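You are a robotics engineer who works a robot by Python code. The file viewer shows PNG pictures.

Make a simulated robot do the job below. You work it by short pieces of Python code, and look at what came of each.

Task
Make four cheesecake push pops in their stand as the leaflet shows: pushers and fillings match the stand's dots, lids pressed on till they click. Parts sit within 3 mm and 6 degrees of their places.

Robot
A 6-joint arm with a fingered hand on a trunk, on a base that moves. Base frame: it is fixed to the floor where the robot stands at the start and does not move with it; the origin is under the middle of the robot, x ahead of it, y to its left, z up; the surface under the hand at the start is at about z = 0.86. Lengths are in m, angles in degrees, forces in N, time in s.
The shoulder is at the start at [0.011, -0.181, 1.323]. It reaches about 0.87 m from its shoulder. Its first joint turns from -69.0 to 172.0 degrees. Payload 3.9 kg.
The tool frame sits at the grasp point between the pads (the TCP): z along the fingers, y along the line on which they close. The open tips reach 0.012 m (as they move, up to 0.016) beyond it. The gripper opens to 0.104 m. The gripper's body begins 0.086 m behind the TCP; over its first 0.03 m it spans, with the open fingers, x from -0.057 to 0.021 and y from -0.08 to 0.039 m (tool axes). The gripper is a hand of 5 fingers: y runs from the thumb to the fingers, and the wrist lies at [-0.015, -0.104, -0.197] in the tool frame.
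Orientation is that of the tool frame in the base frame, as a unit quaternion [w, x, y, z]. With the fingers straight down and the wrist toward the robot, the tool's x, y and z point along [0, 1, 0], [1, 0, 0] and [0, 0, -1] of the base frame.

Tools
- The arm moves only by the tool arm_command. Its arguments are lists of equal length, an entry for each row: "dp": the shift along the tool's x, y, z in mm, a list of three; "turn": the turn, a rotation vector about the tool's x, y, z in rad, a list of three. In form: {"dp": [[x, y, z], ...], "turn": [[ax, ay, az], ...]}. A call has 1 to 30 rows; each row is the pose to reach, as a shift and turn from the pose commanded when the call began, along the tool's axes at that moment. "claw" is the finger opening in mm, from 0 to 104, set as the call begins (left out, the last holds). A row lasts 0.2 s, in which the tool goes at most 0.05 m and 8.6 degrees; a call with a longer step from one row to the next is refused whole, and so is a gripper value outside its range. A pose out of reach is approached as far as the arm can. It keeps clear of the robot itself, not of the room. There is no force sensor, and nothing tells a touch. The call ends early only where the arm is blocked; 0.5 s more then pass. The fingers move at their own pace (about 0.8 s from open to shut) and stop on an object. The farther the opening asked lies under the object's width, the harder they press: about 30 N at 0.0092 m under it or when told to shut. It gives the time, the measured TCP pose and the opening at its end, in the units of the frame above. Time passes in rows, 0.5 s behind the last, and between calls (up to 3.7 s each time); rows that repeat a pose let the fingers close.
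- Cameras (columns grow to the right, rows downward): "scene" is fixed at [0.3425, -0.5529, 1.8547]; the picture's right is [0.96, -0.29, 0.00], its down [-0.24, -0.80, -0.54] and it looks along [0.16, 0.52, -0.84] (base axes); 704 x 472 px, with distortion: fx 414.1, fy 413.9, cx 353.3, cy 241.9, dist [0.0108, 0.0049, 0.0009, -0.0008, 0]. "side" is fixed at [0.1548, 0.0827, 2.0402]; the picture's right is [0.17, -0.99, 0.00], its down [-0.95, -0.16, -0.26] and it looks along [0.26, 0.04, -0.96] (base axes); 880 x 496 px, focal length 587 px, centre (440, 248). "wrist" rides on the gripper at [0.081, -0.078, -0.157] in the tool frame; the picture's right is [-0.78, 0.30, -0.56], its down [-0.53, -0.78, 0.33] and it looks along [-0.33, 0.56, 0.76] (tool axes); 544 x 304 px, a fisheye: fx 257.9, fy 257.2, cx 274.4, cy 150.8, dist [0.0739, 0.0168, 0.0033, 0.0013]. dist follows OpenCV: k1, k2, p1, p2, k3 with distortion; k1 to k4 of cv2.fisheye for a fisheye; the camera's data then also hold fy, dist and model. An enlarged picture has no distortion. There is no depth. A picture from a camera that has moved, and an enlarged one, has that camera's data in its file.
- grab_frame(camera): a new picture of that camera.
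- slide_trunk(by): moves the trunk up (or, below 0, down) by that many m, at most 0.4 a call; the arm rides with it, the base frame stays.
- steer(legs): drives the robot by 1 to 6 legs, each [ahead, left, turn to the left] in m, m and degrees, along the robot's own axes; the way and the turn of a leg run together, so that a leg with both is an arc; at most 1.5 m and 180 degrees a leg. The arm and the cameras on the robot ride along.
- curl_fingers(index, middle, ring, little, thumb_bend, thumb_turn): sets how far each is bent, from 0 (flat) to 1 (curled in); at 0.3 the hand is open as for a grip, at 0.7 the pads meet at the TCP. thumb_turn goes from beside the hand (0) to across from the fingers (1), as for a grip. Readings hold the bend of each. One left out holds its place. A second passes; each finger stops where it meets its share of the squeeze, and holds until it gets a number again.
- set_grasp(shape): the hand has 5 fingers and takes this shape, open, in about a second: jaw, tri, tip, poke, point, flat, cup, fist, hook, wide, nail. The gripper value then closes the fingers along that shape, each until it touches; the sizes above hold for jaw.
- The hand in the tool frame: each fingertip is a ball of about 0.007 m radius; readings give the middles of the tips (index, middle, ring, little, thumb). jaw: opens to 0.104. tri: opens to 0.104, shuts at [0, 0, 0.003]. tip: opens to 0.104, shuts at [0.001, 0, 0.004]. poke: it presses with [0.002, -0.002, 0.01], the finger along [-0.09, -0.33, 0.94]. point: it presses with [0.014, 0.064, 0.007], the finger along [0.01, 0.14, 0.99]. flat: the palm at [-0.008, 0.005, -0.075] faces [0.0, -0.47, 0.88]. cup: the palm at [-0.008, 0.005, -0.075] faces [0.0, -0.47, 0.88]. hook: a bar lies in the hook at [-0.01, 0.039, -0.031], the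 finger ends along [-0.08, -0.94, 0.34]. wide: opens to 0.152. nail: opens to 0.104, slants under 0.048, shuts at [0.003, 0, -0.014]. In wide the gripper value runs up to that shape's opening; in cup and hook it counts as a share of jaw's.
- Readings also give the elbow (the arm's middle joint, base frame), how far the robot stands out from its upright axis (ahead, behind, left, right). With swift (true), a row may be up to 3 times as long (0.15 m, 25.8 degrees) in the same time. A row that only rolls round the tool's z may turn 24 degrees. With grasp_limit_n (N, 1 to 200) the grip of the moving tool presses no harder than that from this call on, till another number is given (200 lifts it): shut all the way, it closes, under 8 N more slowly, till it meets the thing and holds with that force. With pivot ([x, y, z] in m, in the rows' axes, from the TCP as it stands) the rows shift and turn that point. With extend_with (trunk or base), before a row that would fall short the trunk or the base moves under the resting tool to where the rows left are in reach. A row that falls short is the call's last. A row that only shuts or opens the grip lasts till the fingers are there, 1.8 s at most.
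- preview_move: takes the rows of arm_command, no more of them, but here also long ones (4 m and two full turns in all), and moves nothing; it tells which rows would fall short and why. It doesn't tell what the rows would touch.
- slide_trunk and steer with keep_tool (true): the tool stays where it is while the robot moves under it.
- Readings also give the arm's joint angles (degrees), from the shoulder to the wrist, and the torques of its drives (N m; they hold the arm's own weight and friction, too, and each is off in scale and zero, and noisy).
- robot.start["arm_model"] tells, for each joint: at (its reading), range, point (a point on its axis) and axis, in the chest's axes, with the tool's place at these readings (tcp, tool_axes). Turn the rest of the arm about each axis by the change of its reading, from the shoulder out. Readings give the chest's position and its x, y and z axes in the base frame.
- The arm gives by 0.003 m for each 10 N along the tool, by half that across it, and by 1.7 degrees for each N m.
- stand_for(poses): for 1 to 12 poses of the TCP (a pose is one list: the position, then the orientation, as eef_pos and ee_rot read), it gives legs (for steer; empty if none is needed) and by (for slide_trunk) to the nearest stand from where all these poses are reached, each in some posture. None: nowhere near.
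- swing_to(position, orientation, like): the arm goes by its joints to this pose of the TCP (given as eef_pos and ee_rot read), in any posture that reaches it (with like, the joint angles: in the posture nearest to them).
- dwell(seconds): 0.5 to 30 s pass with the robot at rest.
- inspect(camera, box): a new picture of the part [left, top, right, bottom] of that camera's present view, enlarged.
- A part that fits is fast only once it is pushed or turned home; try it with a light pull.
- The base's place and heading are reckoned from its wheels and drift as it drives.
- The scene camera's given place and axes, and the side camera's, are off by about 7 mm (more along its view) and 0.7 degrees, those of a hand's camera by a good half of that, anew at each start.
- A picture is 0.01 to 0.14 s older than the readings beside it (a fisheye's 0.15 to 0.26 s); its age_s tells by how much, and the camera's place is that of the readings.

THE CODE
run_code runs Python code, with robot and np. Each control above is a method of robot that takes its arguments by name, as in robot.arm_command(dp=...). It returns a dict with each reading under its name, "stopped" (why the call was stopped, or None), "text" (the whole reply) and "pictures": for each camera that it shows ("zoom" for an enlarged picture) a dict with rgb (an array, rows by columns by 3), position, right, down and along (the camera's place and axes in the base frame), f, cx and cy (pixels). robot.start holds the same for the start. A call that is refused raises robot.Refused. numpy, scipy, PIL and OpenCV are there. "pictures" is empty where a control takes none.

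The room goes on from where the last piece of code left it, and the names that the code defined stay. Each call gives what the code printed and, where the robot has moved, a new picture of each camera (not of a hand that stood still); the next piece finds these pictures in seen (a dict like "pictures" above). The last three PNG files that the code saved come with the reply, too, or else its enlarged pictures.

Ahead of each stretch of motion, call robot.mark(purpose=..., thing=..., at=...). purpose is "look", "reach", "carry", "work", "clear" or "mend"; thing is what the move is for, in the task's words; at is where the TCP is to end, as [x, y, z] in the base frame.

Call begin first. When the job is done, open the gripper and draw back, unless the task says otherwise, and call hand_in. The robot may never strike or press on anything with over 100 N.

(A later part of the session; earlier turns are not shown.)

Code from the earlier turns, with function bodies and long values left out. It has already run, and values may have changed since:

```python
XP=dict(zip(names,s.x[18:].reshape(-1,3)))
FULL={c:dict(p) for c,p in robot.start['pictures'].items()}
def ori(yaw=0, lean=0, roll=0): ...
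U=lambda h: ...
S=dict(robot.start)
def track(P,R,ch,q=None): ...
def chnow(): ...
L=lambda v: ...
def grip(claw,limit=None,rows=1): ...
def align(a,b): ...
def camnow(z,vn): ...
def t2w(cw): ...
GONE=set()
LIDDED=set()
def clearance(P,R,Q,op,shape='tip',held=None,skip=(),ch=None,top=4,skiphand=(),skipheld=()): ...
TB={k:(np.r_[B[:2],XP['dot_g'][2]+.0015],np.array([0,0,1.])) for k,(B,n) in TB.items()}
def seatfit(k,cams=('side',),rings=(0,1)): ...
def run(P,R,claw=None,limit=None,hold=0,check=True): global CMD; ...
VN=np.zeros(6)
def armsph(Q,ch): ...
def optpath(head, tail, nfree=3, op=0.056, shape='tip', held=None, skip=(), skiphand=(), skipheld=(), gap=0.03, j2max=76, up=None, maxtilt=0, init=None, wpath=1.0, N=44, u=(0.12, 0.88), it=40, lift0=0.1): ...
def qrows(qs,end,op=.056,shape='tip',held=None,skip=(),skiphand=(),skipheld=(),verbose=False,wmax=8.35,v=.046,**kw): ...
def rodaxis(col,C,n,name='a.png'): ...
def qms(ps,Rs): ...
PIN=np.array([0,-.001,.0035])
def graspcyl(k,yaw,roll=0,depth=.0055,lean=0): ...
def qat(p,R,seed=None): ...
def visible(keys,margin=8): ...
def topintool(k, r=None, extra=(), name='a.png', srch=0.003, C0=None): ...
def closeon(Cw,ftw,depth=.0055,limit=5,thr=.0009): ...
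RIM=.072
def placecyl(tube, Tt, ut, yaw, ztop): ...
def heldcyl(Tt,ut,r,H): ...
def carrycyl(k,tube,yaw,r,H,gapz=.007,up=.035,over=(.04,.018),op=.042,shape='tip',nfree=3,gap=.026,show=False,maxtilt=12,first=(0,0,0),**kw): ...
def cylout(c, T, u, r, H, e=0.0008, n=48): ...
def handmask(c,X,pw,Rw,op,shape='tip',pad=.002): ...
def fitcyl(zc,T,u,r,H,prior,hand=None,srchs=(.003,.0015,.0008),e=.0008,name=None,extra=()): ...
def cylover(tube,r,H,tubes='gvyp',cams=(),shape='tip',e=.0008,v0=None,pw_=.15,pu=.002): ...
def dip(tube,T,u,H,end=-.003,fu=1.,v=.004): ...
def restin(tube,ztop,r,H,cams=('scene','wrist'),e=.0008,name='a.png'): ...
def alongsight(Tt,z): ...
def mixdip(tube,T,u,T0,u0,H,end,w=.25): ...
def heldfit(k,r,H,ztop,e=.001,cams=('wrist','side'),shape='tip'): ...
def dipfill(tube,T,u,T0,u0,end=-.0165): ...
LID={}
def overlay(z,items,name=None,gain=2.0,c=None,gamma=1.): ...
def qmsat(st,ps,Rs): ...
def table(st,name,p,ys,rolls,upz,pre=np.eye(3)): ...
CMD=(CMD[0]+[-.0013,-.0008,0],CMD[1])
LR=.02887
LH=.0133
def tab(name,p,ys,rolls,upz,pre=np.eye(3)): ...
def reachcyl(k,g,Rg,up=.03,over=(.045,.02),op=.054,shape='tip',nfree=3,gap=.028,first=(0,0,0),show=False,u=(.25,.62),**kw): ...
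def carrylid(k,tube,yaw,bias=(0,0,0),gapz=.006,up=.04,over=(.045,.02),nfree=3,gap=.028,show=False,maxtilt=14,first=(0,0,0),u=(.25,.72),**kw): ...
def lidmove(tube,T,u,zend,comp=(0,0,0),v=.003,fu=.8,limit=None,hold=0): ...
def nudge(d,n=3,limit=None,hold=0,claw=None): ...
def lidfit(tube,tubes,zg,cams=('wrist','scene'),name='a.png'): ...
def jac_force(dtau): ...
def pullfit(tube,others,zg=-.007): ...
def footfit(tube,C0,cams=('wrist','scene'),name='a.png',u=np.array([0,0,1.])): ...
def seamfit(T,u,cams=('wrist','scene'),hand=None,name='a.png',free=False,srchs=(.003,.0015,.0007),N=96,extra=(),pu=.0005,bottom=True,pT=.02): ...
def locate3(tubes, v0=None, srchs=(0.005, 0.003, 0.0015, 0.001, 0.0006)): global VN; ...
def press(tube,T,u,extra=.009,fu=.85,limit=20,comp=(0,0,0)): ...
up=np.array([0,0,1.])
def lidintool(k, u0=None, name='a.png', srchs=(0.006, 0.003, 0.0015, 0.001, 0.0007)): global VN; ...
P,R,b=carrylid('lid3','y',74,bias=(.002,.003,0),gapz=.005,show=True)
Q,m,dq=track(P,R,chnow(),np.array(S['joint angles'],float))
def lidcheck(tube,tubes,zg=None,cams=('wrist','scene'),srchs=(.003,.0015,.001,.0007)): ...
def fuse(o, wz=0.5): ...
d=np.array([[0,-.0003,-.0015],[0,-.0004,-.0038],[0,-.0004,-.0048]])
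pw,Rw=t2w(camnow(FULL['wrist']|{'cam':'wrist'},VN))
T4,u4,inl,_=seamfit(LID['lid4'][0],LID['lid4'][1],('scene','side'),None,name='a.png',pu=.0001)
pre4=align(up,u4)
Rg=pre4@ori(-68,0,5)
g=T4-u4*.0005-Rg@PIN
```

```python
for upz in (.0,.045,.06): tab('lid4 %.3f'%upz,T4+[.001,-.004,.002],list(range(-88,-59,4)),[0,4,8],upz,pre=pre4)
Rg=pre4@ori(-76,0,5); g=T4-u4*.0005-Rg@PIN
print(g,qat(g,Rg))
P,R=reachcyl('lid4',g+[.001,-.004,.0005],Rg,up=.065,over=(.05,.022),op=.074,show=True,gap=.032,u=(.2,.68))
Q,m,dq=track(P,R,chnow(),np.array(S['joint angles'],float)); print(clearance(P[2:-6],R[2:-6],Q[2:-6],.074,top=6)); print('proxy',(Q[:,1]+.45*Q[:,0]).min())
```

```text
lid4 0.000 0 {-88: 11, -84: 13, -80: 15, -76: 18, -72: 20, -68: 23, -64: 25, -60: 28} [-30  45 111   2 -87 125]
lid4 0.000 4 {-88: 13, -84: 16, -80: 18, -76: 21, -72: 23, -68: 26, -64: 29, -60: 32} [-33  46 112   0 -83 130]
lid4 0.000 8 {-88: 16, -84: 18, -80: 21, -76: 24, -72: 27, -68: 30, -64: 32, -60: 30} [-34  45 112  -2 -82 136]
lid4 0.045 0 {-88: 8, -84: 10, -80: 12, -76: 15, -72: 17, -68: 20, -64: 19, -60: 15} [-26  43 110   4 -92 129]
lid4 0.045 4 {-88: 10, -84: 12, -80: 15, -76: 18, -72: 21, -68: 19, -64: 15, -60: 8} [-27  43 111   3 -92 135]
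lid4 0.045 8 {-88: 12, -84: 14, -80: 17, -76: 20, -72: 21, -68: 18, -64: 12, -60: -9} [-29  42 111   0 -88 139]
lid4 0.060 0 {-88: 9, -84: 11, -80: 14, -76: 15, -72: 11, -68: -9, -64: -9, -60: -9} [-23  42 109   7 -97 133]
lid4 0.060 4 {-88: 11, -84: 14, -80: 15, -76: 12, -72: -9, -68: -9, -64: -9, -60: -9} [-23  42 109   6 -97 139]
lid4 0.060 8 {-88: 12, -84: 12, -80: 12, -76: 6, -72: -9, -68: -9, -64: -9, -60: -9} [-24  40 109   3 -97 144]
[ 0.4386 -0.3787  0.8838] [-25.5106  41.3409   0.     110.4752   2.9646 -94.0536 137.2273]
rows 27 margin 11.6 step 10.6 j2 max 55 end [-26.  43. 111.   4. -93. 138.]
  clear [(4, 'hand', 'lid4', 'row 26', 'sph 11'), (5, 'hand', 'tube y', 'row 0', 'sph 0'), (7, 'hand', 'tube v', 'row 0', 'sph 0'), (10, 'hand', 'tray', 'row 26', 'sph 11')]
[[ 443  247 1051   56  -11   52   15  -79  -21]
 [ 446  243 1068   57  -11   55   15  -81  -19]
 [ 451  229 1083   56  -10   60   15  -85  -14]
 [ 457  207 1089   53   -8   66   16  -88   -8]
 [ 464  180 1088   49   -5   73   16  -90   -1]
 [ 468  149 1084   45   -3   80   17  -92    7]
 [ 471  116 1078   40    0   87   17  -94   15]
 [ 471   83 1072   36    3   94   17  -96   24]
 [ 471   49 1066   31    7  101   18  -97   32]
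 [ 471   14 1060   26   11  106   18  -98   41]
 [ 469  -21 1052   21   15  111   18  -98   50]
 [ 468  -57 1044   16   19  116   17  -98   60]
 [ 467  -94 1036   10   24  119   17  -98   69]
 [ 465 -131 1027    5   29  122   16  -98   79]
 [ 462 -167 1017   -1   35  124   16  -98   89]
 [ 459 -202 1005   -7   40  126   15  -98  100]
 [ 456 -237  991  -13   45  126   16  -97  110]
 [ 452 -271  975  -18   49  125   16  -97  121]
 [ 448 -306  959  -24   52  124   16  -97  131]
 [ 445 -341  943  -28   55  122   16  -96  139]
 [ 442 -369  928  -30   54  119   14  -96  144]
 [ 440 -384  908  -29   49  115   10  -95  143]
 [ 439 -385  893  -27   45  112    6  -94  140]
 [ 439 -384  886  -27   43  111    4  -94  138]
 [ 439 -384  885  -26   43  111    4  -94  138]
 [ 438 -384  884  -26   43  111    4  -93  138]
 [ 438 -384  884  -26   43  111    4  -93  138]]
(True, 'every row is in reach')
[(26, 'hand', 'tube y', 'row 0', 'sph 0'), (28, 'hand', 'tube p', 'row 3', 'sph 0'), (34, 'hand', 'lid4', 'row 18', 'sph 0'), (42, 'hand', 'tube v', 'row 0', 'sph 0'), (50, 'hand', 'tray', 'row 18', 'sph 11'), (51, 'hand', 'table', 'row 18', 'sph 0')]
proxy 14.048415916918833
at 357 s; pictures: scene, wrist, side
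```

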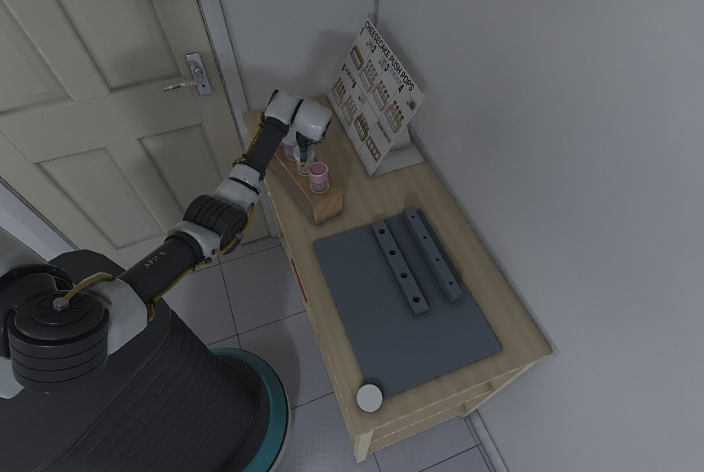

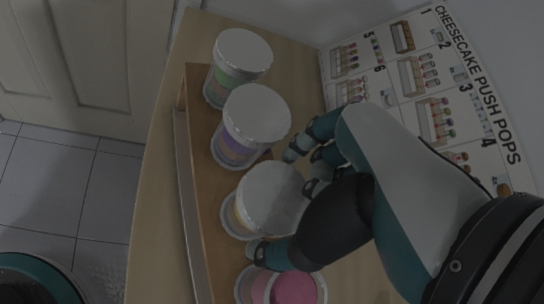

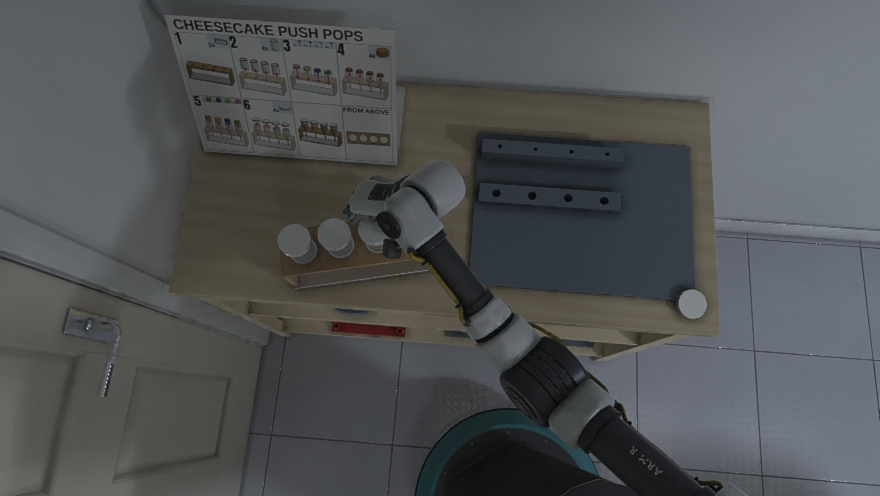

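```python
robot.mark(purpose='reach',thing='lid',at=L(P[-1]))
run(P,R,claw=74,limit=5)
Tt,ut,Cw,uw,ftw=lidintool('lid4',srchs=(.004,.002,.001,.0007))
seatfit('p',cams=('side','scene')); seatfit('y',cams=('side',),rings=(0,))
```

```text
rows 27 margin 11.6 step 10.6 every row is in reach
off mm [-2.5773  4.0347 -1.2857] deg [-0.1321  0.6075  0.0933]
t 363.6 pos [ 0.4359 -0.3801  0.883 ] z [ 0.2251  0.1051 -0.9686] yaw -75.9 open 0.0738 q [-24.9, 40.7, 0.0, 111.1, 2.6, -95.6, 136.1] base [-0.0895, -0.1595, 40.5]
located by [] shift [0. 0. 0. 0. 0. 0.] res None
lid - map [ 0.1 -0.7 -0.2] tilt [-8.8 -5. ] s30:1.00 t31:0.94 b33:1.00 true-cmd [-0.1  4.7  1. ]
top in tool [-1.5  0.3  4.4] tips below top [-0.  -1.9] mid of tips - centre [0.1 1.1 1.1]
tube p off hole mm [-0.5434 -1.6673] [0.5, 0.82, 0.28, 0.76]
tube y off hole mm [-0.705   0.6273] [0.5]
at 364 s; pictures: scene, wrist, side, a.png
```

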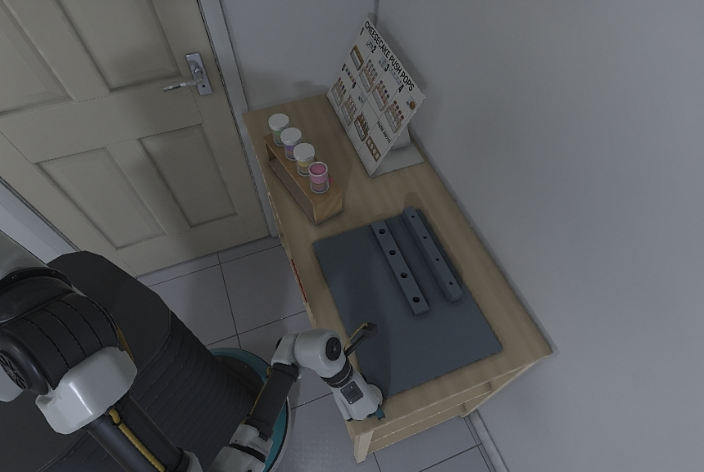

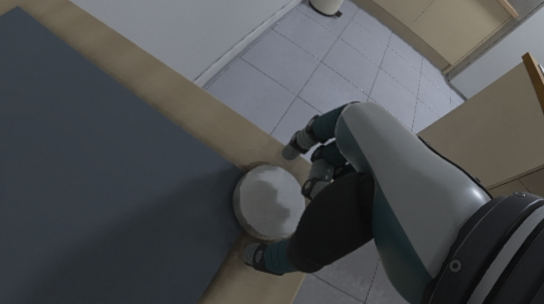

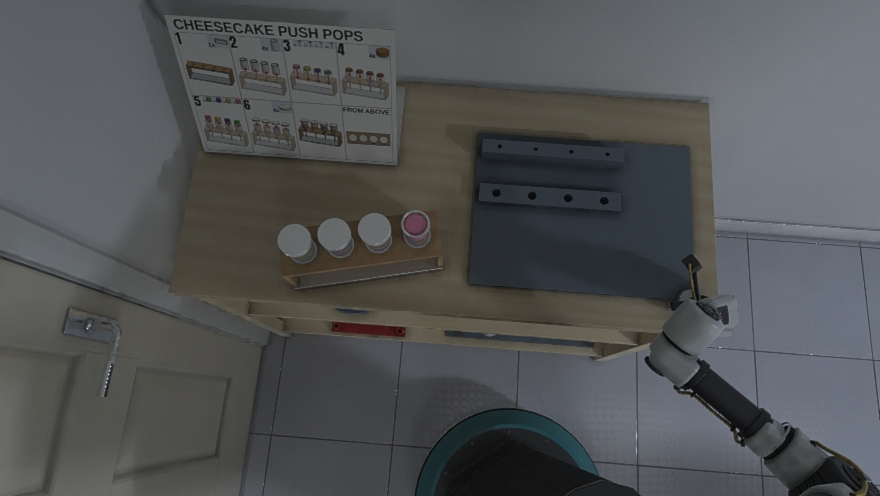

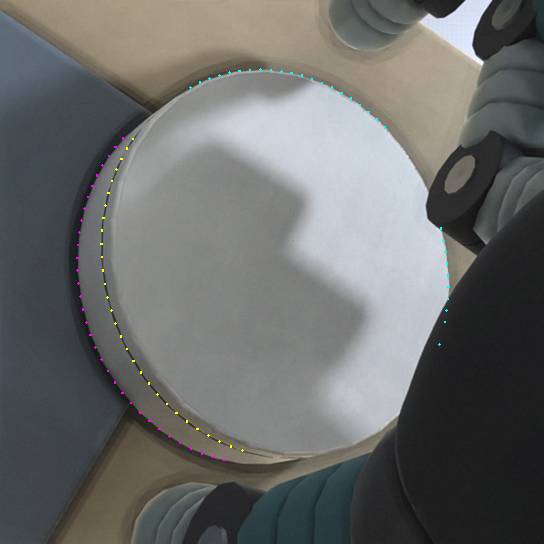

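```python
robot.mark(purpose='reach',thing='lid',at=L(CMD[0]+[.001,-.001,-.006]))
closeon(Cw+[.0008,.0002,0],ftw,depth=.0048,limit=5)
Tt,ut,Cw,uw,ftw=lidintool('lid4',srchs=(.002,.0012,.0007))
```

```text
correction [ 0.7092 -0.8901 -5.8897]
rows 6 margin 21.7 step 0.2 every row is in reach
off mm [-2.4865  3.5248 -0.596 ] deg [-0.1185  0.4947  0.0888]
t 365.3 pos [ 0.4367 -0.3815  0.8778] z [ 0.227   0.1054 -0.9682] yaw -75.9 open 0.0523 q [-24.4, 39.9, 0.0, 109.7, 1.9, -94.6, 135.5] base [-0.0895, -0.1595, 40.5]
[[0.0003, 0.0321, 0.0044], [-0.0092, -0.0035, -0.0535], [-0.0242, -0.0068, -0.0611], [-0.0361, -0.0069, -0.0668], [0.0006, -0.035, 0.0034]] [0.5, 0.97, 0.99, 1.0, 0.5, 1.0]
located by [] shift [0. 0. 0. 0. 0. 0.] res None
lid - map [-0.4  4.4 11.3] tilt [-18.3  -7.8] s15:0.67 t21:0.71 b20:0.80 true-cmd [-0.2  3.5  0.5]
top in tool [  3.5  -7.8 -12.5] tips below top [16.2 15.7] mid of tips - centre [  2.4  -5.1 -16.9]
at 365 s; pictures: scene, wrist, side, a.png
```

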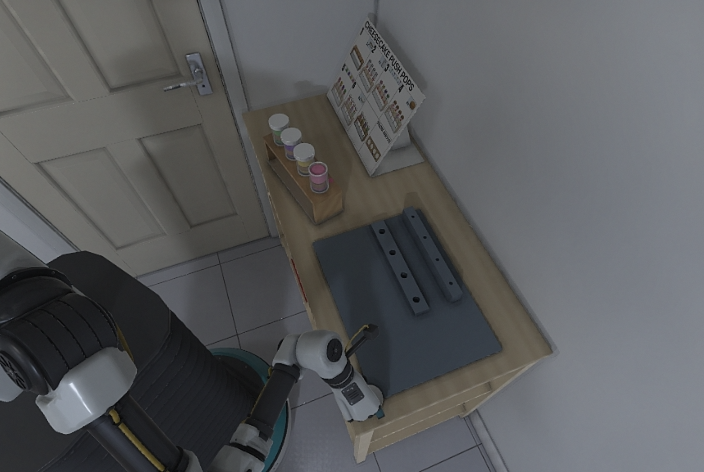

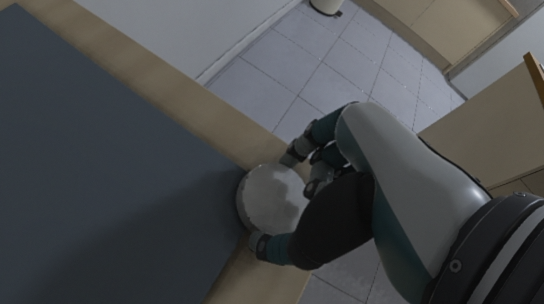

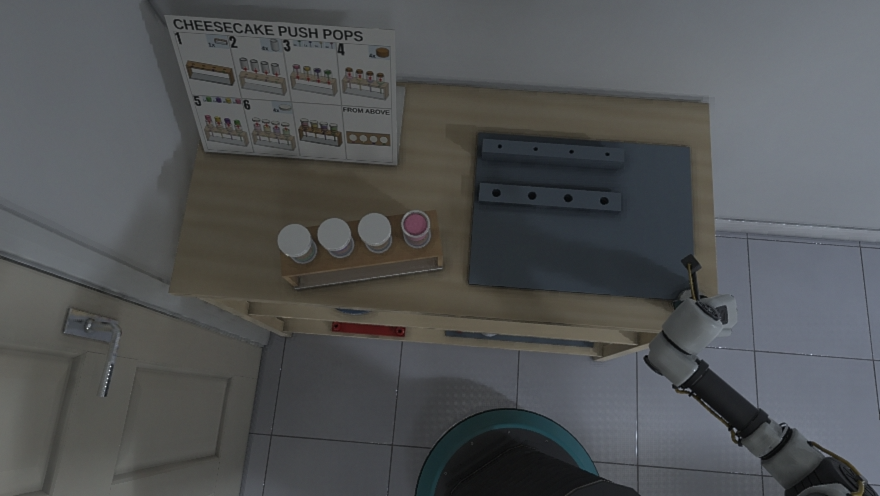

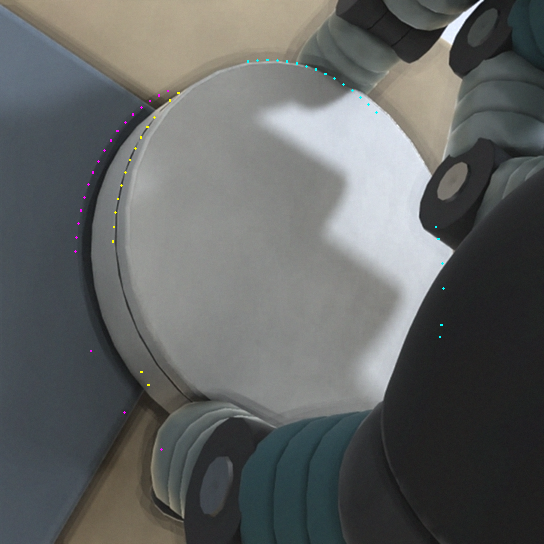

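```python
pw,Rw=t2w(camnow(FULL['wrist']|{'cam':'wrist'},VN)); hand=(pw,Rw,S['opening']+.004,'tip')
for dx,dy in ((-.002,0),(-.003,.001),(-.002,.002),(-.004,0)):
    T0=LID['lid4'][0]+Rw[:,0]*dx+Rw[:,1]*dy
    T,u,inl,_=seamfit(T0,LID['lid4'][1],('wrist',),hand,name='a.png' if (dx,dy)==(-.003,.001) else None,pu=.0005,srchs=(.0015,.001,.0007),pT=.05)
    print(np.round((T-LID['lid4'][0])*1000,1),np.round(np.degrees(u[:2]),1),inl,'in tool',np.round(Rw.T@(T-pw)*1000,1),np.round(Rw.T@u,3))
    if (dx,dy)==(-.003,.001): Tk,uk=T,u
```

```text
[-0.6 -4.1 -3.7] [-10.6  -4.2] s24:1.00 t20:0.80 b27:1.00 in tool [-2.3  1.1  1.2] [ 0.047 -0.022 -0.999]
[-0.6 -3.  -0.4] [-9.5 -4.4] s24:1.00 t22:0.86 b27:1.00 in tool [-1.2 -0.1 -2. ] [ 0.064 -0.014 -0.998]
[-0.6 -3.  -0.1] [-9.3 -4.6] s25:1.00 t23:0.91 b27:1.00 in tool [-1.1 -0.2 -2.2] [ 0.068 -0.009 -0.998]
[-0.7 -3.  -0.4] [-8.6 -5. ] s23:1.00 t25:0.84 b25:1.00 in tool [-1.2 -0.2 -2. ] [ 0.077  0.    -0.997]
at 365 s; pictures: a.png
```

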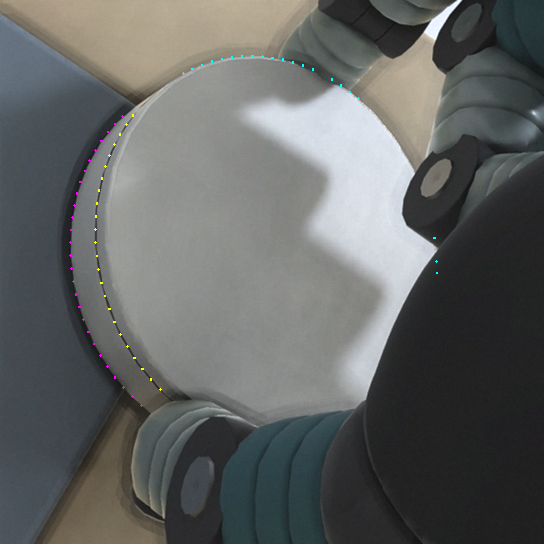

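```python
Tt=np.array([-.00115,-.0002,-.002]); ut=np.array([.069,-.009,-.998]); ut/=np.linalg.norm(ut); ch=chnow()
P,R,b=carrylid('lid4','p',64,bias=(.0018,.0038,-.0003),gapz=.005,show=True,up=.036,first=np.array([0,.01,0]))
Q,m,dq=track(P,R,chnow(),np.array(S['joint angles'],float)); print('proxy',(Q[:,1]+.45*Q[:,0]).min())
```

```text
rows 26 margin 14.0 step 10.4 j2 max 45 end [ 46.  -9.  73.   8. -86. -15.]
  clear [(6, 'held', 'tray', 'row 0', 'sph 17'), (6, 'held', 'tube p', 'row 25', 'sph 22'), (8, 'hand', 'tube p', 'row 25', 'sph 0'), (10, 'hand', 'tray', 'row 0', 'sph 11')]
[[ 440 -385  886  -26   43  111    4  -94  138]
 [ 440 -378  901  -26   45  113    6  -96  138]
 [ 442 -358  912  -24   44  115    6  -97  133]
 [ 445 -334  920  -22   42  117    6  -97  127]
 [ 448 -306  930  -18   40  118    4  -96  118]
 [ 452 -277  941  -15   37  119    3  -96  108]
 [ 457 -248  952  -11   34  119    2  -95   98]
 [ 461 -217  963   -7   30  119    2  -95   88]
 [ 465 -184  974   -2   26  118    1  -94   78]
 [ 469 -149  983    4   22  116    2  -94   67]
 [ 471 -113  994    9   17  114    2  -95   58]
 [ 473  -79 1005   14   14  111    3  -95   49]
 [ 474  -46 1016   18   10  109    3  -95   40]
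 [ 475  -14 1027   22    7  105    4  -94   32]
 [ 477   18 1038   27    4  101    5  -94   24]
 [ 477   49 1048   31    1   97    5  -93   16]
 [ 477   80 1059   36   -1   92    6  -93    9]
 [ 475  110 1071   40   -4   87    6  -92    2]
 [ 471  137 1081   44   -6   82    7  -92   -5]
 [ 467  158 1086   46   -8   78    7  -91  -10]
 [ 464  173 1084   48   -9   75    8  -89  -14]
 [ 463  176 1069   47   -9   74    8  -87  -15]
 [ 462  176 1062   46   -9   73    8  -86  -15]
 [ 462  176 1061   46   -9   73    8  -86  -15]
 [ 462  176 1060   46   -9   73    8  -86  -15]
 [ 462  176 1060   46   -9   73    8  -86  -15]]
  most tilt 13 (True, 'every row is in reach')
  mid [(25, 'held', 'tube p', 'row 14', 'sph 26'), (26, 'hand', 'tube p', 'row 15', 'sph 0'), (34, 'held', 'tray', 'row 0', 'sph 23'), (36, 'hand', 'tray', 'row 0', 'sph 0'), (41, 'held', 'table', 'row 0', 'sph 22'), (43, 'hand', 'table', 'row 0', 'sph 0')]
proxy 11.761790839559177
at 365 s; pictures: scene, wrist, side
```

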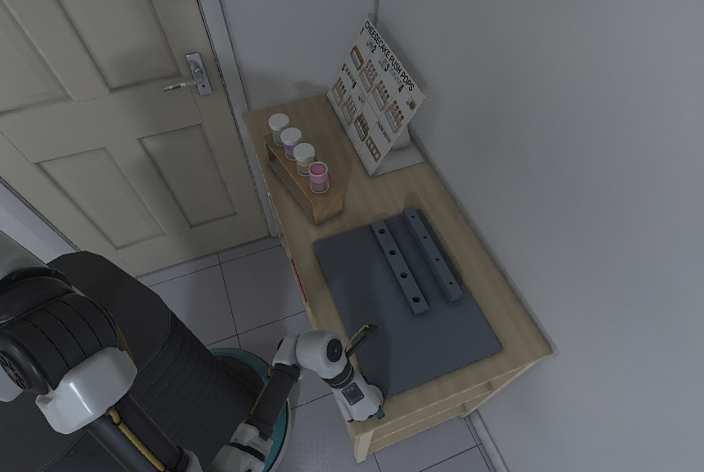

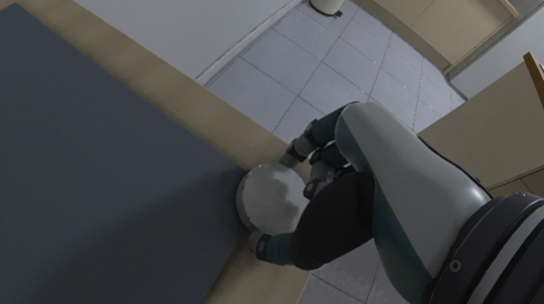

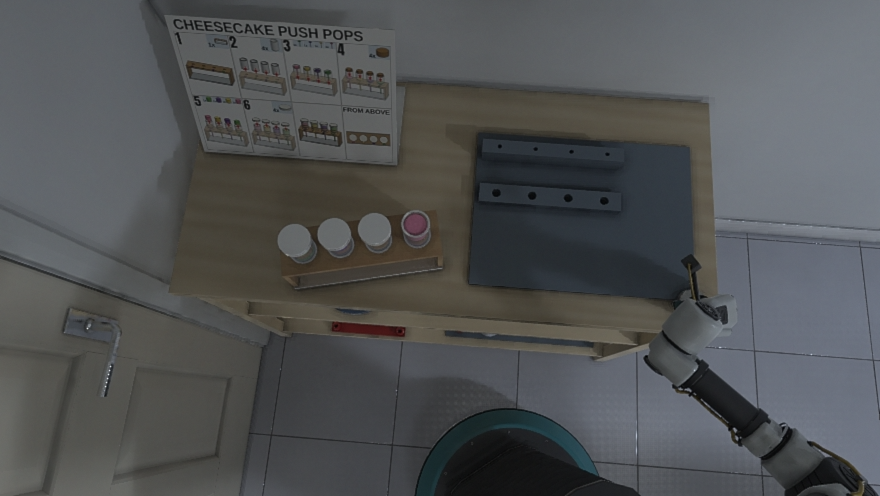

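```python
robot.mark(purpose='carry',thing='lid',at=L(P[-1]))
run(P,R); GONE.add('lid4')
o=lidcheck('p','vyp'); T,u=fuse(o); print((T-u*LH-TB['p'][0]-U(RIM))*1000,np.degrees(u[:2]))
```

```text
rows 26 margin 14.0 step 10.4 every row is in reach
off mm [ 0.4003  3.6528 -2.2423] deg [0.1785 0.4745 0.0415]
t 371.4 pos [0.4628 0.18   1.058 ] z [-0.0741  0.0254 -0.9969] yaw 63.9 open 0.0517 q [46.3, -9.3, 0.0, 73.1, 7.9, -85.9, -15.1] base [-0.0895, -0.1595, 40.5]
rings [0.36, 0.51, 0.5] shift [ 0.1 -1.  -0.1  0.3 -0.1 -0.6]
expected bottom-rim [0.4 1.4 4.9] tilt [ 0.5 -0.1]
wrist bottom-rim [0.7 1.5 4.2] tilt [ 0.8 -0.8] s24:1.00 t23:0.83 b27:0.78
scene bottom-rim [-0.1  0.2  5.1] tilt [ 0.4 -0.3] s28:1.00 t8:1.00 b33:0.91
true-cmd [ 2.3  5.1 -0.4] in tool [-1.5 -0.  -1.3] torques [14.3, -1.94, 0.11, 6.8, -0.55, 0.44, 0.03]
[0.252  1.1534 4.5134] [ 0.6147 -0.5459]
at 371 s; pictures: scene, wrist, side, a.png
```

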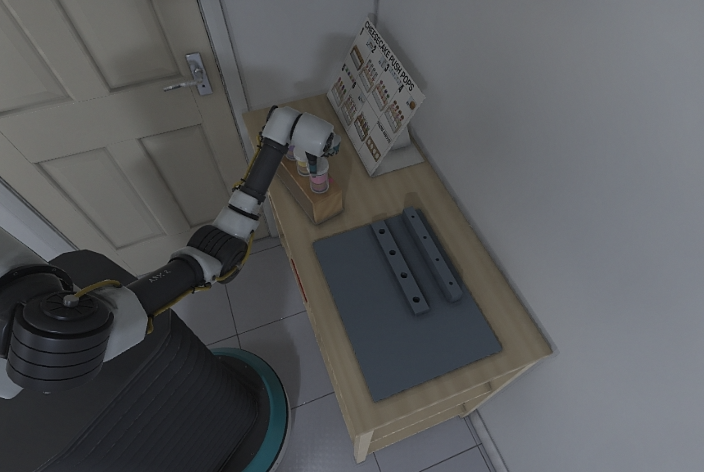

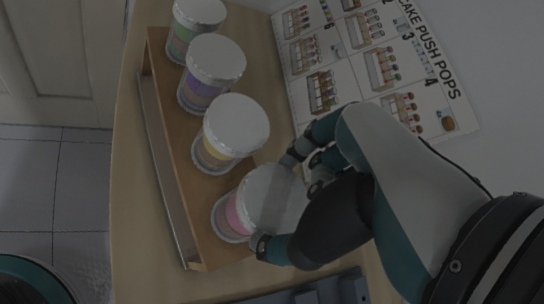

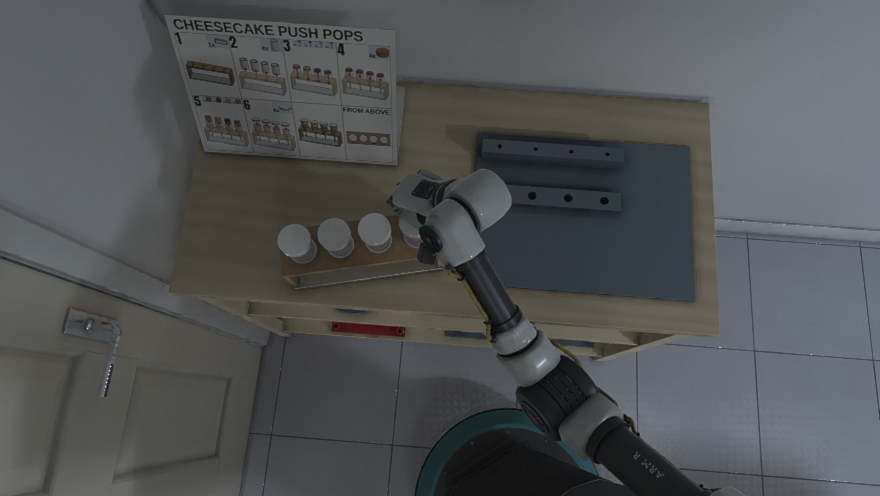

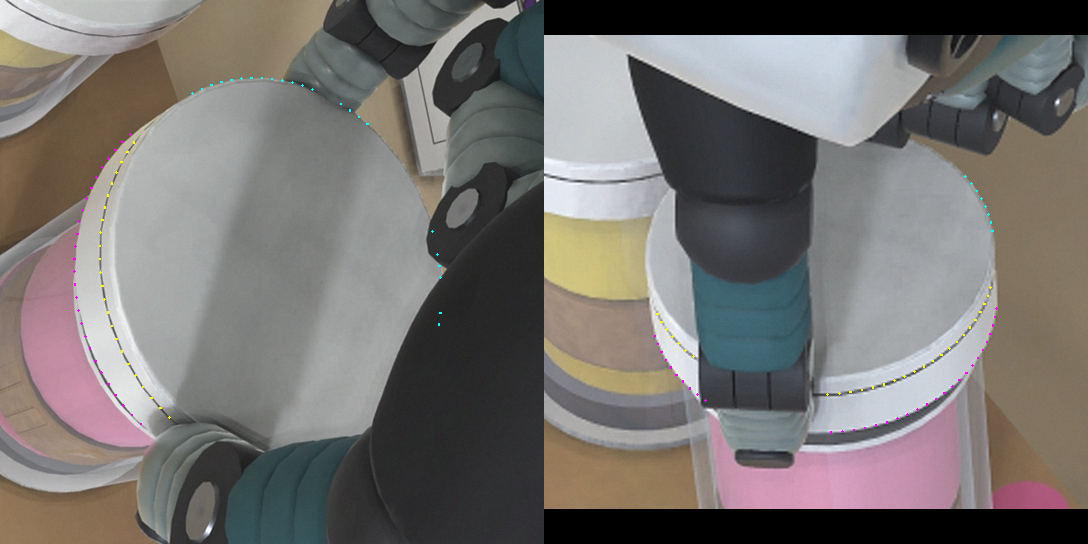

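```python
pw,Rw=t2w(camnow(FULL['wrist']|{'cam':'wrist'},VN)); Tt,ut=Rw.T@(T-pw),Rw.T@u
robot.mark(purpose='carry',thing='lid',at=L(CMD[0]+[.0005,-.0005,-.0095]))
lidmove('p',T,u,-.005,comp=(.0008,.0006,0),fu=.7)
o=lidcheck('p','vyp'); T,u=fuse(o); print((T-u*LH-TB['p'][0]-U(RIM))*1000,np.degrees(u[:2])); tau0=np.array(S['joint torques'])
```

```text
rows 7 margin 14.1 step 0.4 every row is in reach
off mm [ 1.6452  2.9265 -2.833 ] deg [0.0408 0.6688 0.1915]
t 373.1 pos [0.4645 0.1788 1.0479] z [-0.0701  0.0162 -0.9974] yaw 64.0 open 0.0517 q [45.7, -9.3, 0.0, 72.2, 7.3, -84.8, -15.6] base [-0.0895, -0.1595, 40.5]
rings [0.38, 0.56, 0.47] shift [-0.5  1.1 -0.3 -0.3  0.1  1. ]
expected bottom-rim [ 0.  -1.6 -6.2] tilt [ 0.4 -0. ]
wrist bottom-rim [ 0.3 -1.  -6.2] tilt [ 1.6 -1. ] s24:1.00 t21:0.81 b28:1.00
scene bottom-rim [ 0.2 -1.  -5.8] tilt [ 1.4 -0.5] s26:1.00 t8:1.00 b33:0.94
true-cmd [ 1.6  3.  -1.6] in tool [-1.5  0.  -1.7] torques [13.88, -1.41, 0.08, 6.28, -0.69, 0.42, 0.08]
[ 0.1395 -1.0293 -5.8209] [ 1.5051 -0.7201]
at 373 s; pictures: scene, wrist, side, a.png
```

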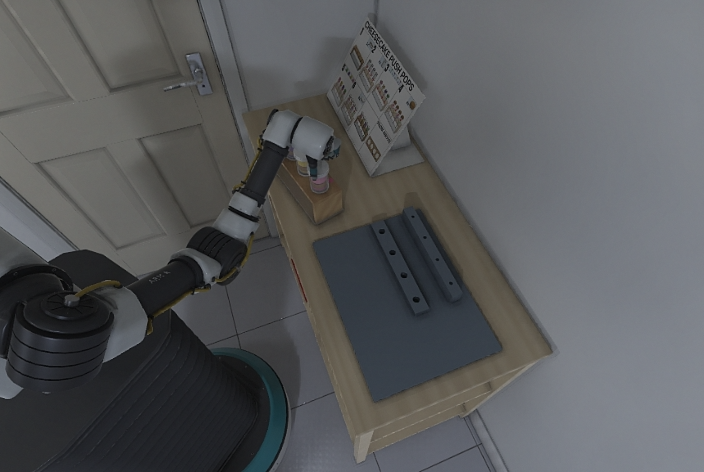

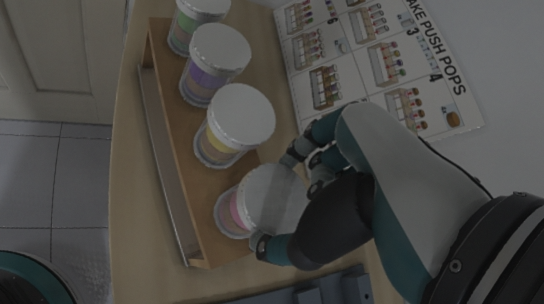

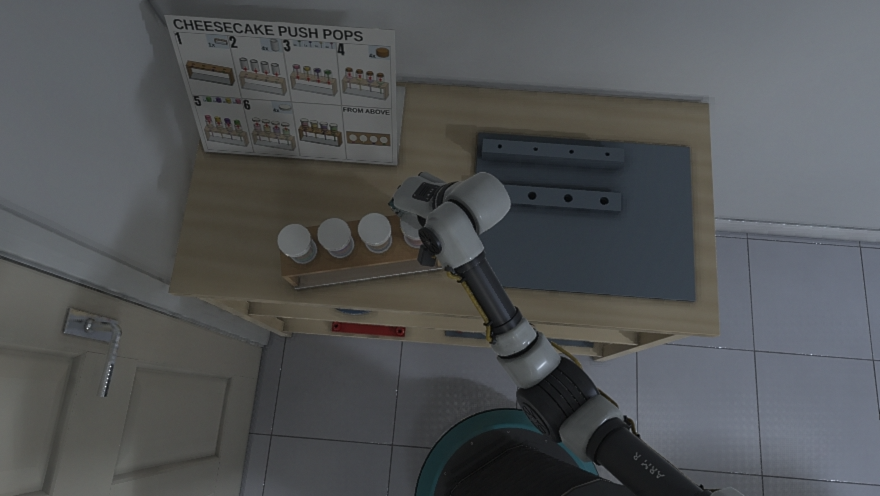

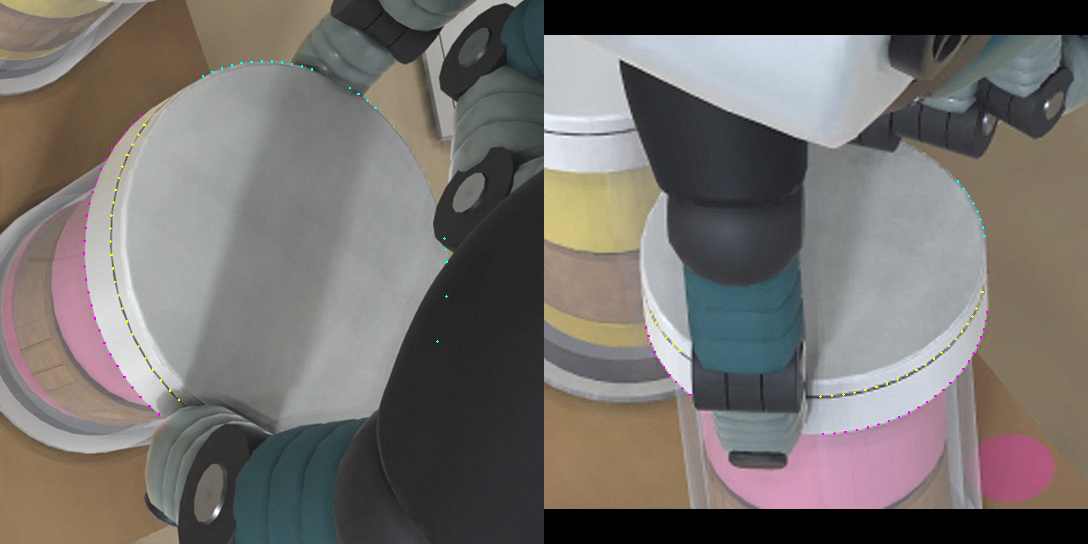

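```python
robot.mark(purpose='work',thing='lid',at=L(CMD[0]-U(.014)))
press('p',T,u,extra=.009,fu=.7,comp=(0,-.0003,0))
print(np.array(S['joint torques'])-tau0,S['fingertips'])
o=lidcheck('p','vy',-.0107); T,u=fuse(o); print((T-u*LH-TB['p'][0]-U(RIM))*1000,np.degrees(u[:2]))
C=footfit('p',TB['p'][0],name='b.png')
```

```text
rows 9 margin 13.5 step 0.7 every row is in reach
off mm [2.4208 4.7818 4.3736] deg [0.2325 0.3831 0.079 ]
t 375.0 pos [0.4649 0.1815 1.0412] z [-0.0467  0.0108 -0.9988] yaw 63.9 open 0.0477 q [45.3, -9.9, 0.0, 71.2, 5.8, -82.7, -16.2] base [-0.0894, -0.1595, 40.5]
[-4.25 -1.33 -0.23 -2.75  0.52 -0.29  0.  ] [[0.0011, 0.0307, 0.0043], [-0.0085, -0.0025, -0.0581], [-0.0249, -0.0033, -0.0648], [-0.037, -0.0056, -0.07], [0.0006, -0.0331, 0.0029]]
rings [0.4, 0.56] shift [-1.3  0.  -0.8  0.4 -0.6 -0.9]
expected bottom-rim [  0.    0.  -10.7] tilt [0. 0.]
wrist bottom-rim [  0.7   0.7 -11.6] tilt [ 0.1 -0.5] s24:1.00 t19:0.79 b27:0.93
scene bottom-rim [  0.4   0.6 -11. ] tilt [-0.1  0.2] s27:1.00 t8:1.00 b32:1.00
true-cmd [1.9 3.6 5.8] in tool [-1.4  0.3 -2.7] torques [9.63, -2.74, -0.15, 3.53, -0.17, 0.13, 0.08]
[  0.3909   0.5731 -11.0749] [-0.0346 -0.0738]
foot p - hole xy, - seat z (mm) [-0.2 -1.4 -0.8] [0.51, 0.58]
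at 375 s; pictures: scene, wrist, side, a.png, b.png
```

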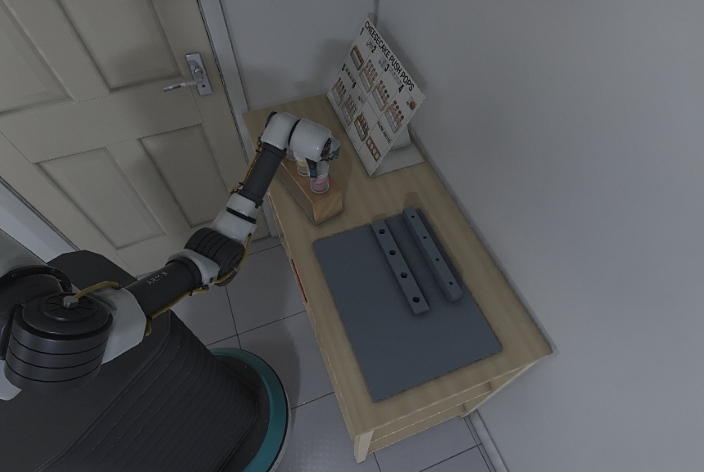

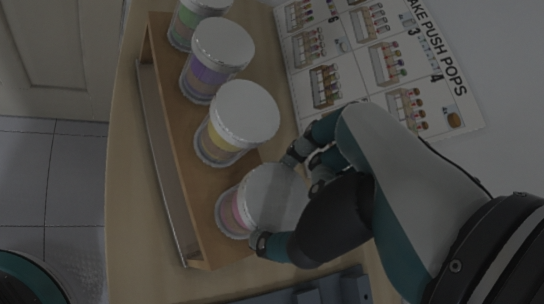

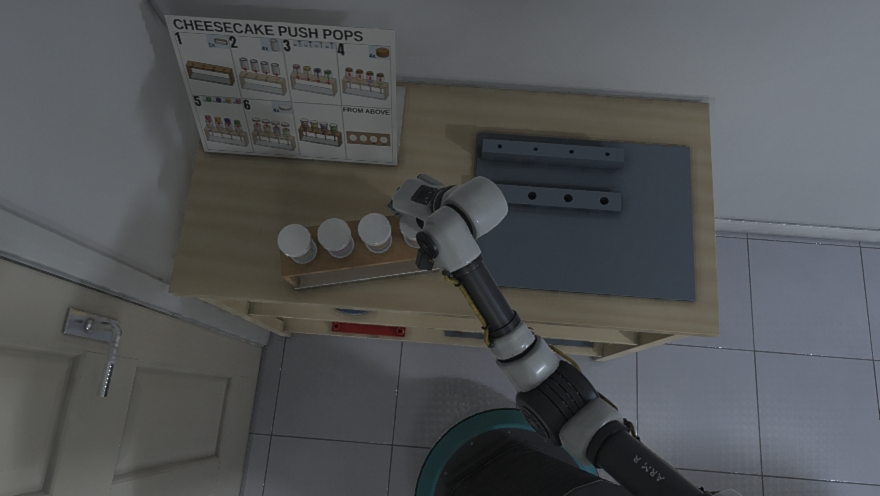

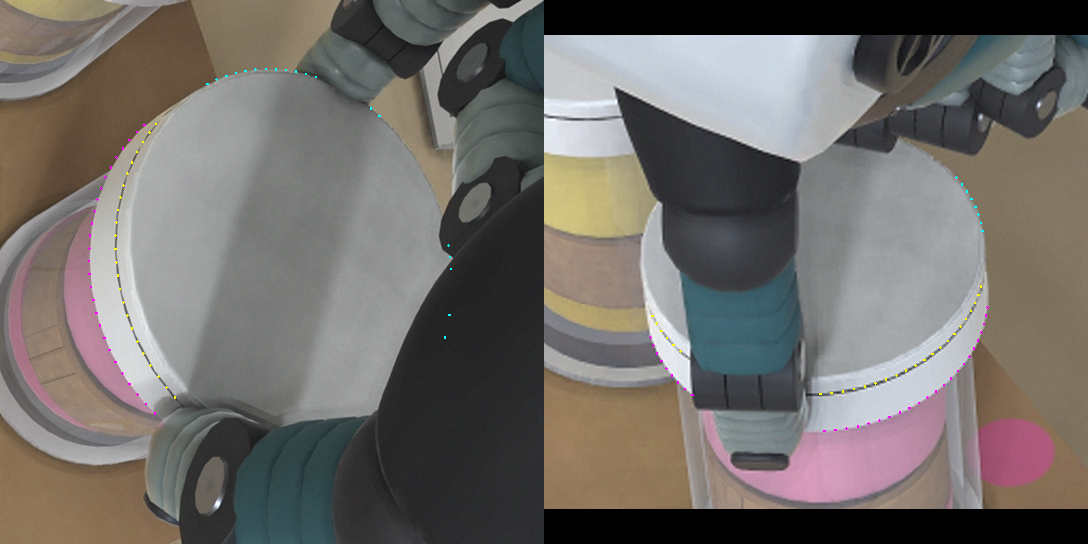

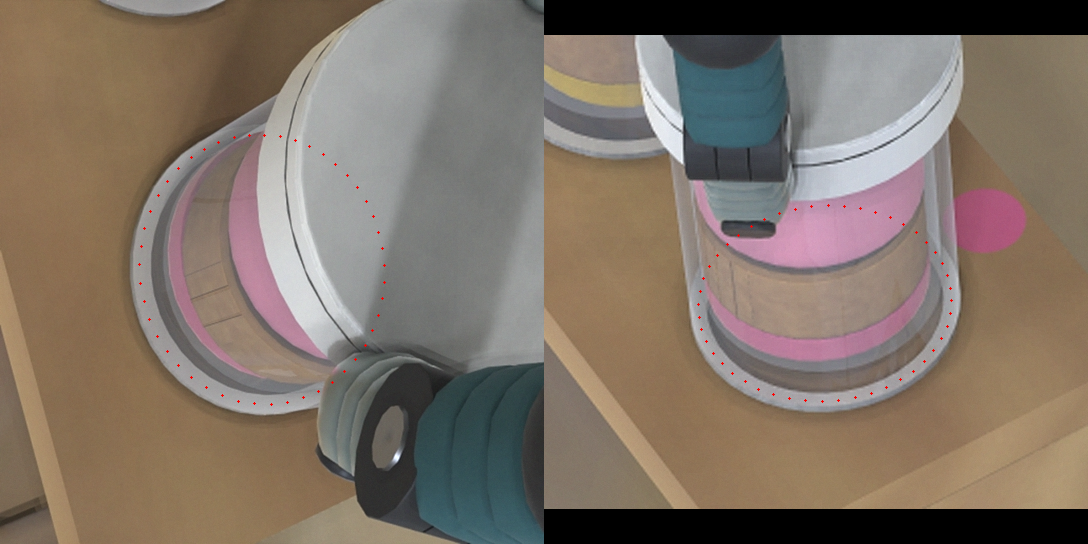

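```python
robot.mark(purpose='work',thing='lid',at=L(CMD[0]+U(.013)))
d=np.array([[0,0,.004],[0,0,.0085],[.0003,.0005,.0118],[.0005,.0012,.013]])
run(CMD[0]+d,np.array([CMD[1]]*4))
o=lidcheck('p','vy',-.007); T,u=fuse(o); print((T-u*LH-TB['p'][0]-U(RIM))*1000,np.degrees(u[:2]))
C=footfit('p',TB['p'][0]+[0,.0015,.003],name='b.png')
```

```text
rows 4 margin 13.4 step 0.6 every row is in reach
off mm [ 1.1208  4.6818 -3.8264] deg [0.1989 0.7437 0.0809]
t 376.3 pos [0.4641 0.1826 1.046 ] z [-0.053   0.0103 -0.9985] yaw 63.9 open 0.0477 q [45.6, -10.0, 0.0, 71.9, 5.8, -84.0, -16.0] base [-0.0895, -0.1595, 40.5]
rings [0.43, 0.57] shift [-0.8 -0.7 -1.4  0.4 -0.4 -0.8]
expected bottom-rim [ 0.  0. -7.] tilt [0. 0.]
wrist bottom-rim [-0.5  1.7 -7.6] tilt [-0.1 -1.6] s23:1.00 t17:0.82 b27:1.00
scene bottom-rim [-0.2  1.8 -6.9] tilt [-0.4 -1.1] s28:1.00 t9:1.00 b33:1.00
true-cmd [ 0.3  3.3 -1.9] in tool [-1.5  0.1 -1.5] torques [15.3, -1.68, 0.04, 6.44, -0.51, 0.58, 0.05]
[-0.3996  1.7368 -7.201 ] [-0.253  -1.3177]
foot p - hole xy, - seat z (mm) [-0.7  1.   2.4] [0.44, 0.38]
at 376 s; pictures: scene, wrist, side, a.png, b.png
```

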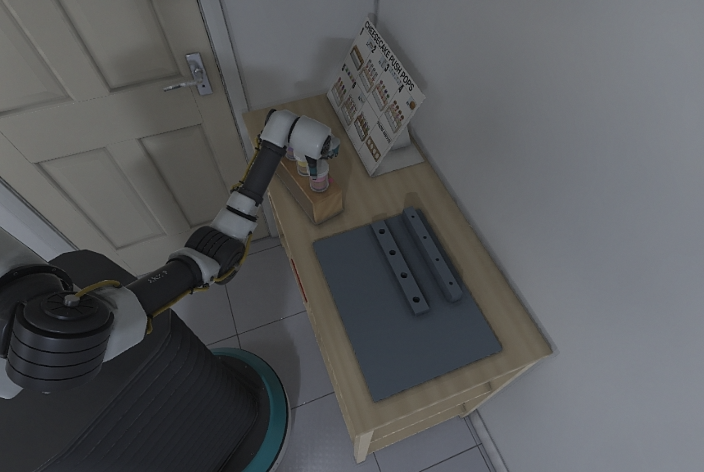

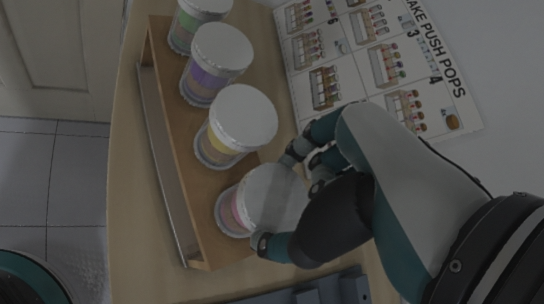

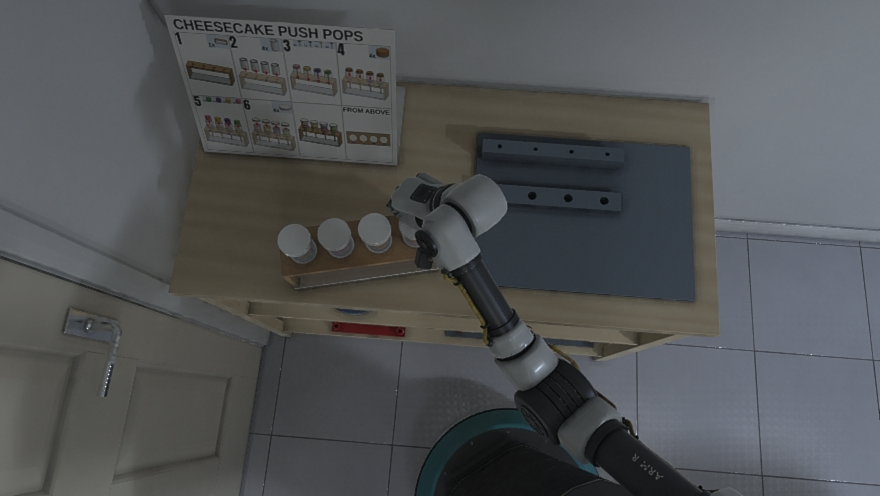

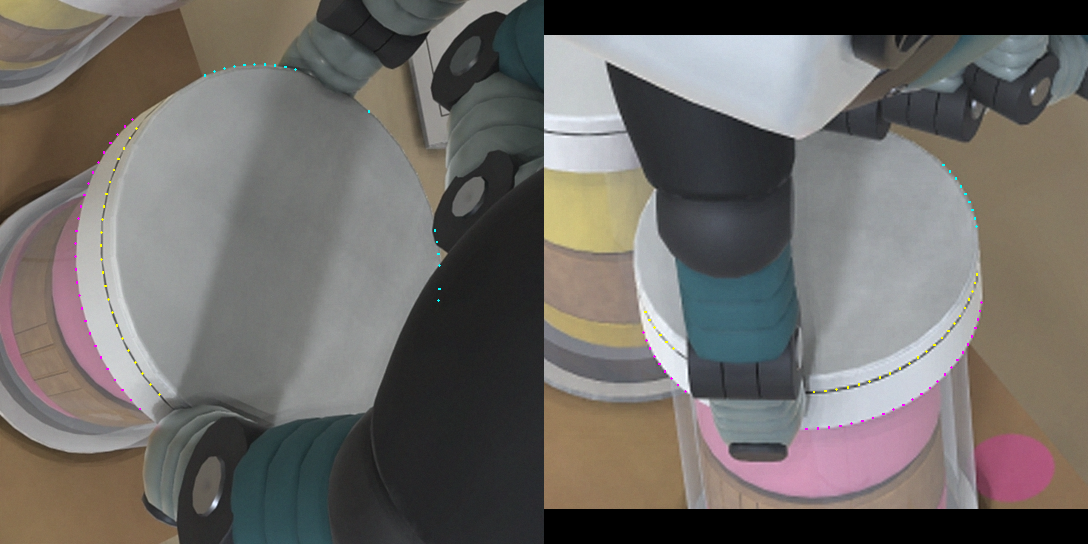

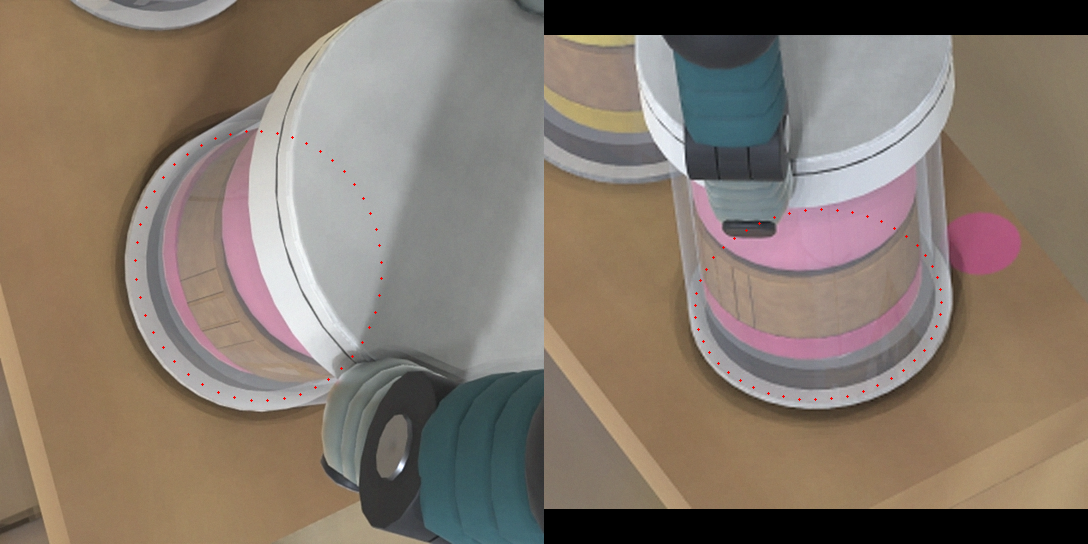

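```python
robot.mark(purpose='carry',thing='pink push pop',at=L(CMD[0]+[.0005,.0001,-.0058]))
d=np.array([[.0004,0,-.0012],[.0005,.0001,-.0032],[.0005,.0001,-.005],[.0005,.0001,-.0058]])
run(CMD[0]+d,np.array([CMD[1]]*4))
robot.mark(purpose='clear',thing='lid',at=L(CMD[0]))
grip(74); LIDDED.add('p')
o=lidcheck('p','vy',-.0107); T,u=fuse(o); print((T-u*LH-np.r_[XP['h_p'][:2],TB['p'][0][2]]-U(RIM))*1000,np.degrees(u[:2]))
C=footfit('p',np.r_[XP['h_p'][:2]+[0,.0005],TB['p'][0][2]],name='b.png')
```

```text
rows 4 margin 13.2 step 0.3 every row is in reach
off mm [ 0.2208  5.3818 -1.9264] deg [0.1989 0.7437 0.0809]
t 377.5 pos [0.4637 0.1834 1.0421] z [-0.053   0.0103 -0.9985] yaw 63.9 open 0.0476 q [45.4, -10.0, 0.0, 71.5, 5.8, -83.3, -16.1] base [-0.0894, -0.1595, 40.5]
t 378.8 pos [0.4635 0.1835 1.0416] z [-0.053   0.0103 -0.9985] yaw 63.9 open 0.0763 q [45.4, -10.0, 0.0, 71.5, 5.8, -83.3, -16.1] base [-0.0895, -0.1595, 40.5]
[[-0.001, 0.0446, 0.0041], [-0.0089, -0.0044, -0.0477], [-0.0255, -0.007, -0.0561], [-0.0363, -0.0083, -0.0636], [-0.0001, -0.0452, 0.0018]] [0.41, 0.93, 0.95, 0.97, 0.41, 0.99]
rings [0.42, 0.54] shift [ 0.5  0.9 -1.3  0.3 -0.2 -0.7]
expected bottom-rim [  0.    0.  -10.7] tilt [0. 0.]
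wrist bottom-rim [  0.1   2.5 -10.2] tilt [0.2 0.2] s31:1.00 t25:0.92 b35:0.97
scene bottom-rim [  0.2   2.5 -10.8] tilt [-0.1  0.1] s22:1.00 t9:1.00 b28:1.00
true-cmd [0.5 3.6 0. ] in tool [-1.   0.8 -2.7] torques [14.21, -1.52, 0.61, 6.24, -0.56, 0.46, 0.1]
[ -0.3249   0.7935 -10.5752] [0.0063 0.1751]
foot p - hole xy, - seat z (mm) [-0.4  0.7 -0.8] [0.46, 0.56]
at 379 s; pictures: scene, wrist, side, a.png, b.png
```

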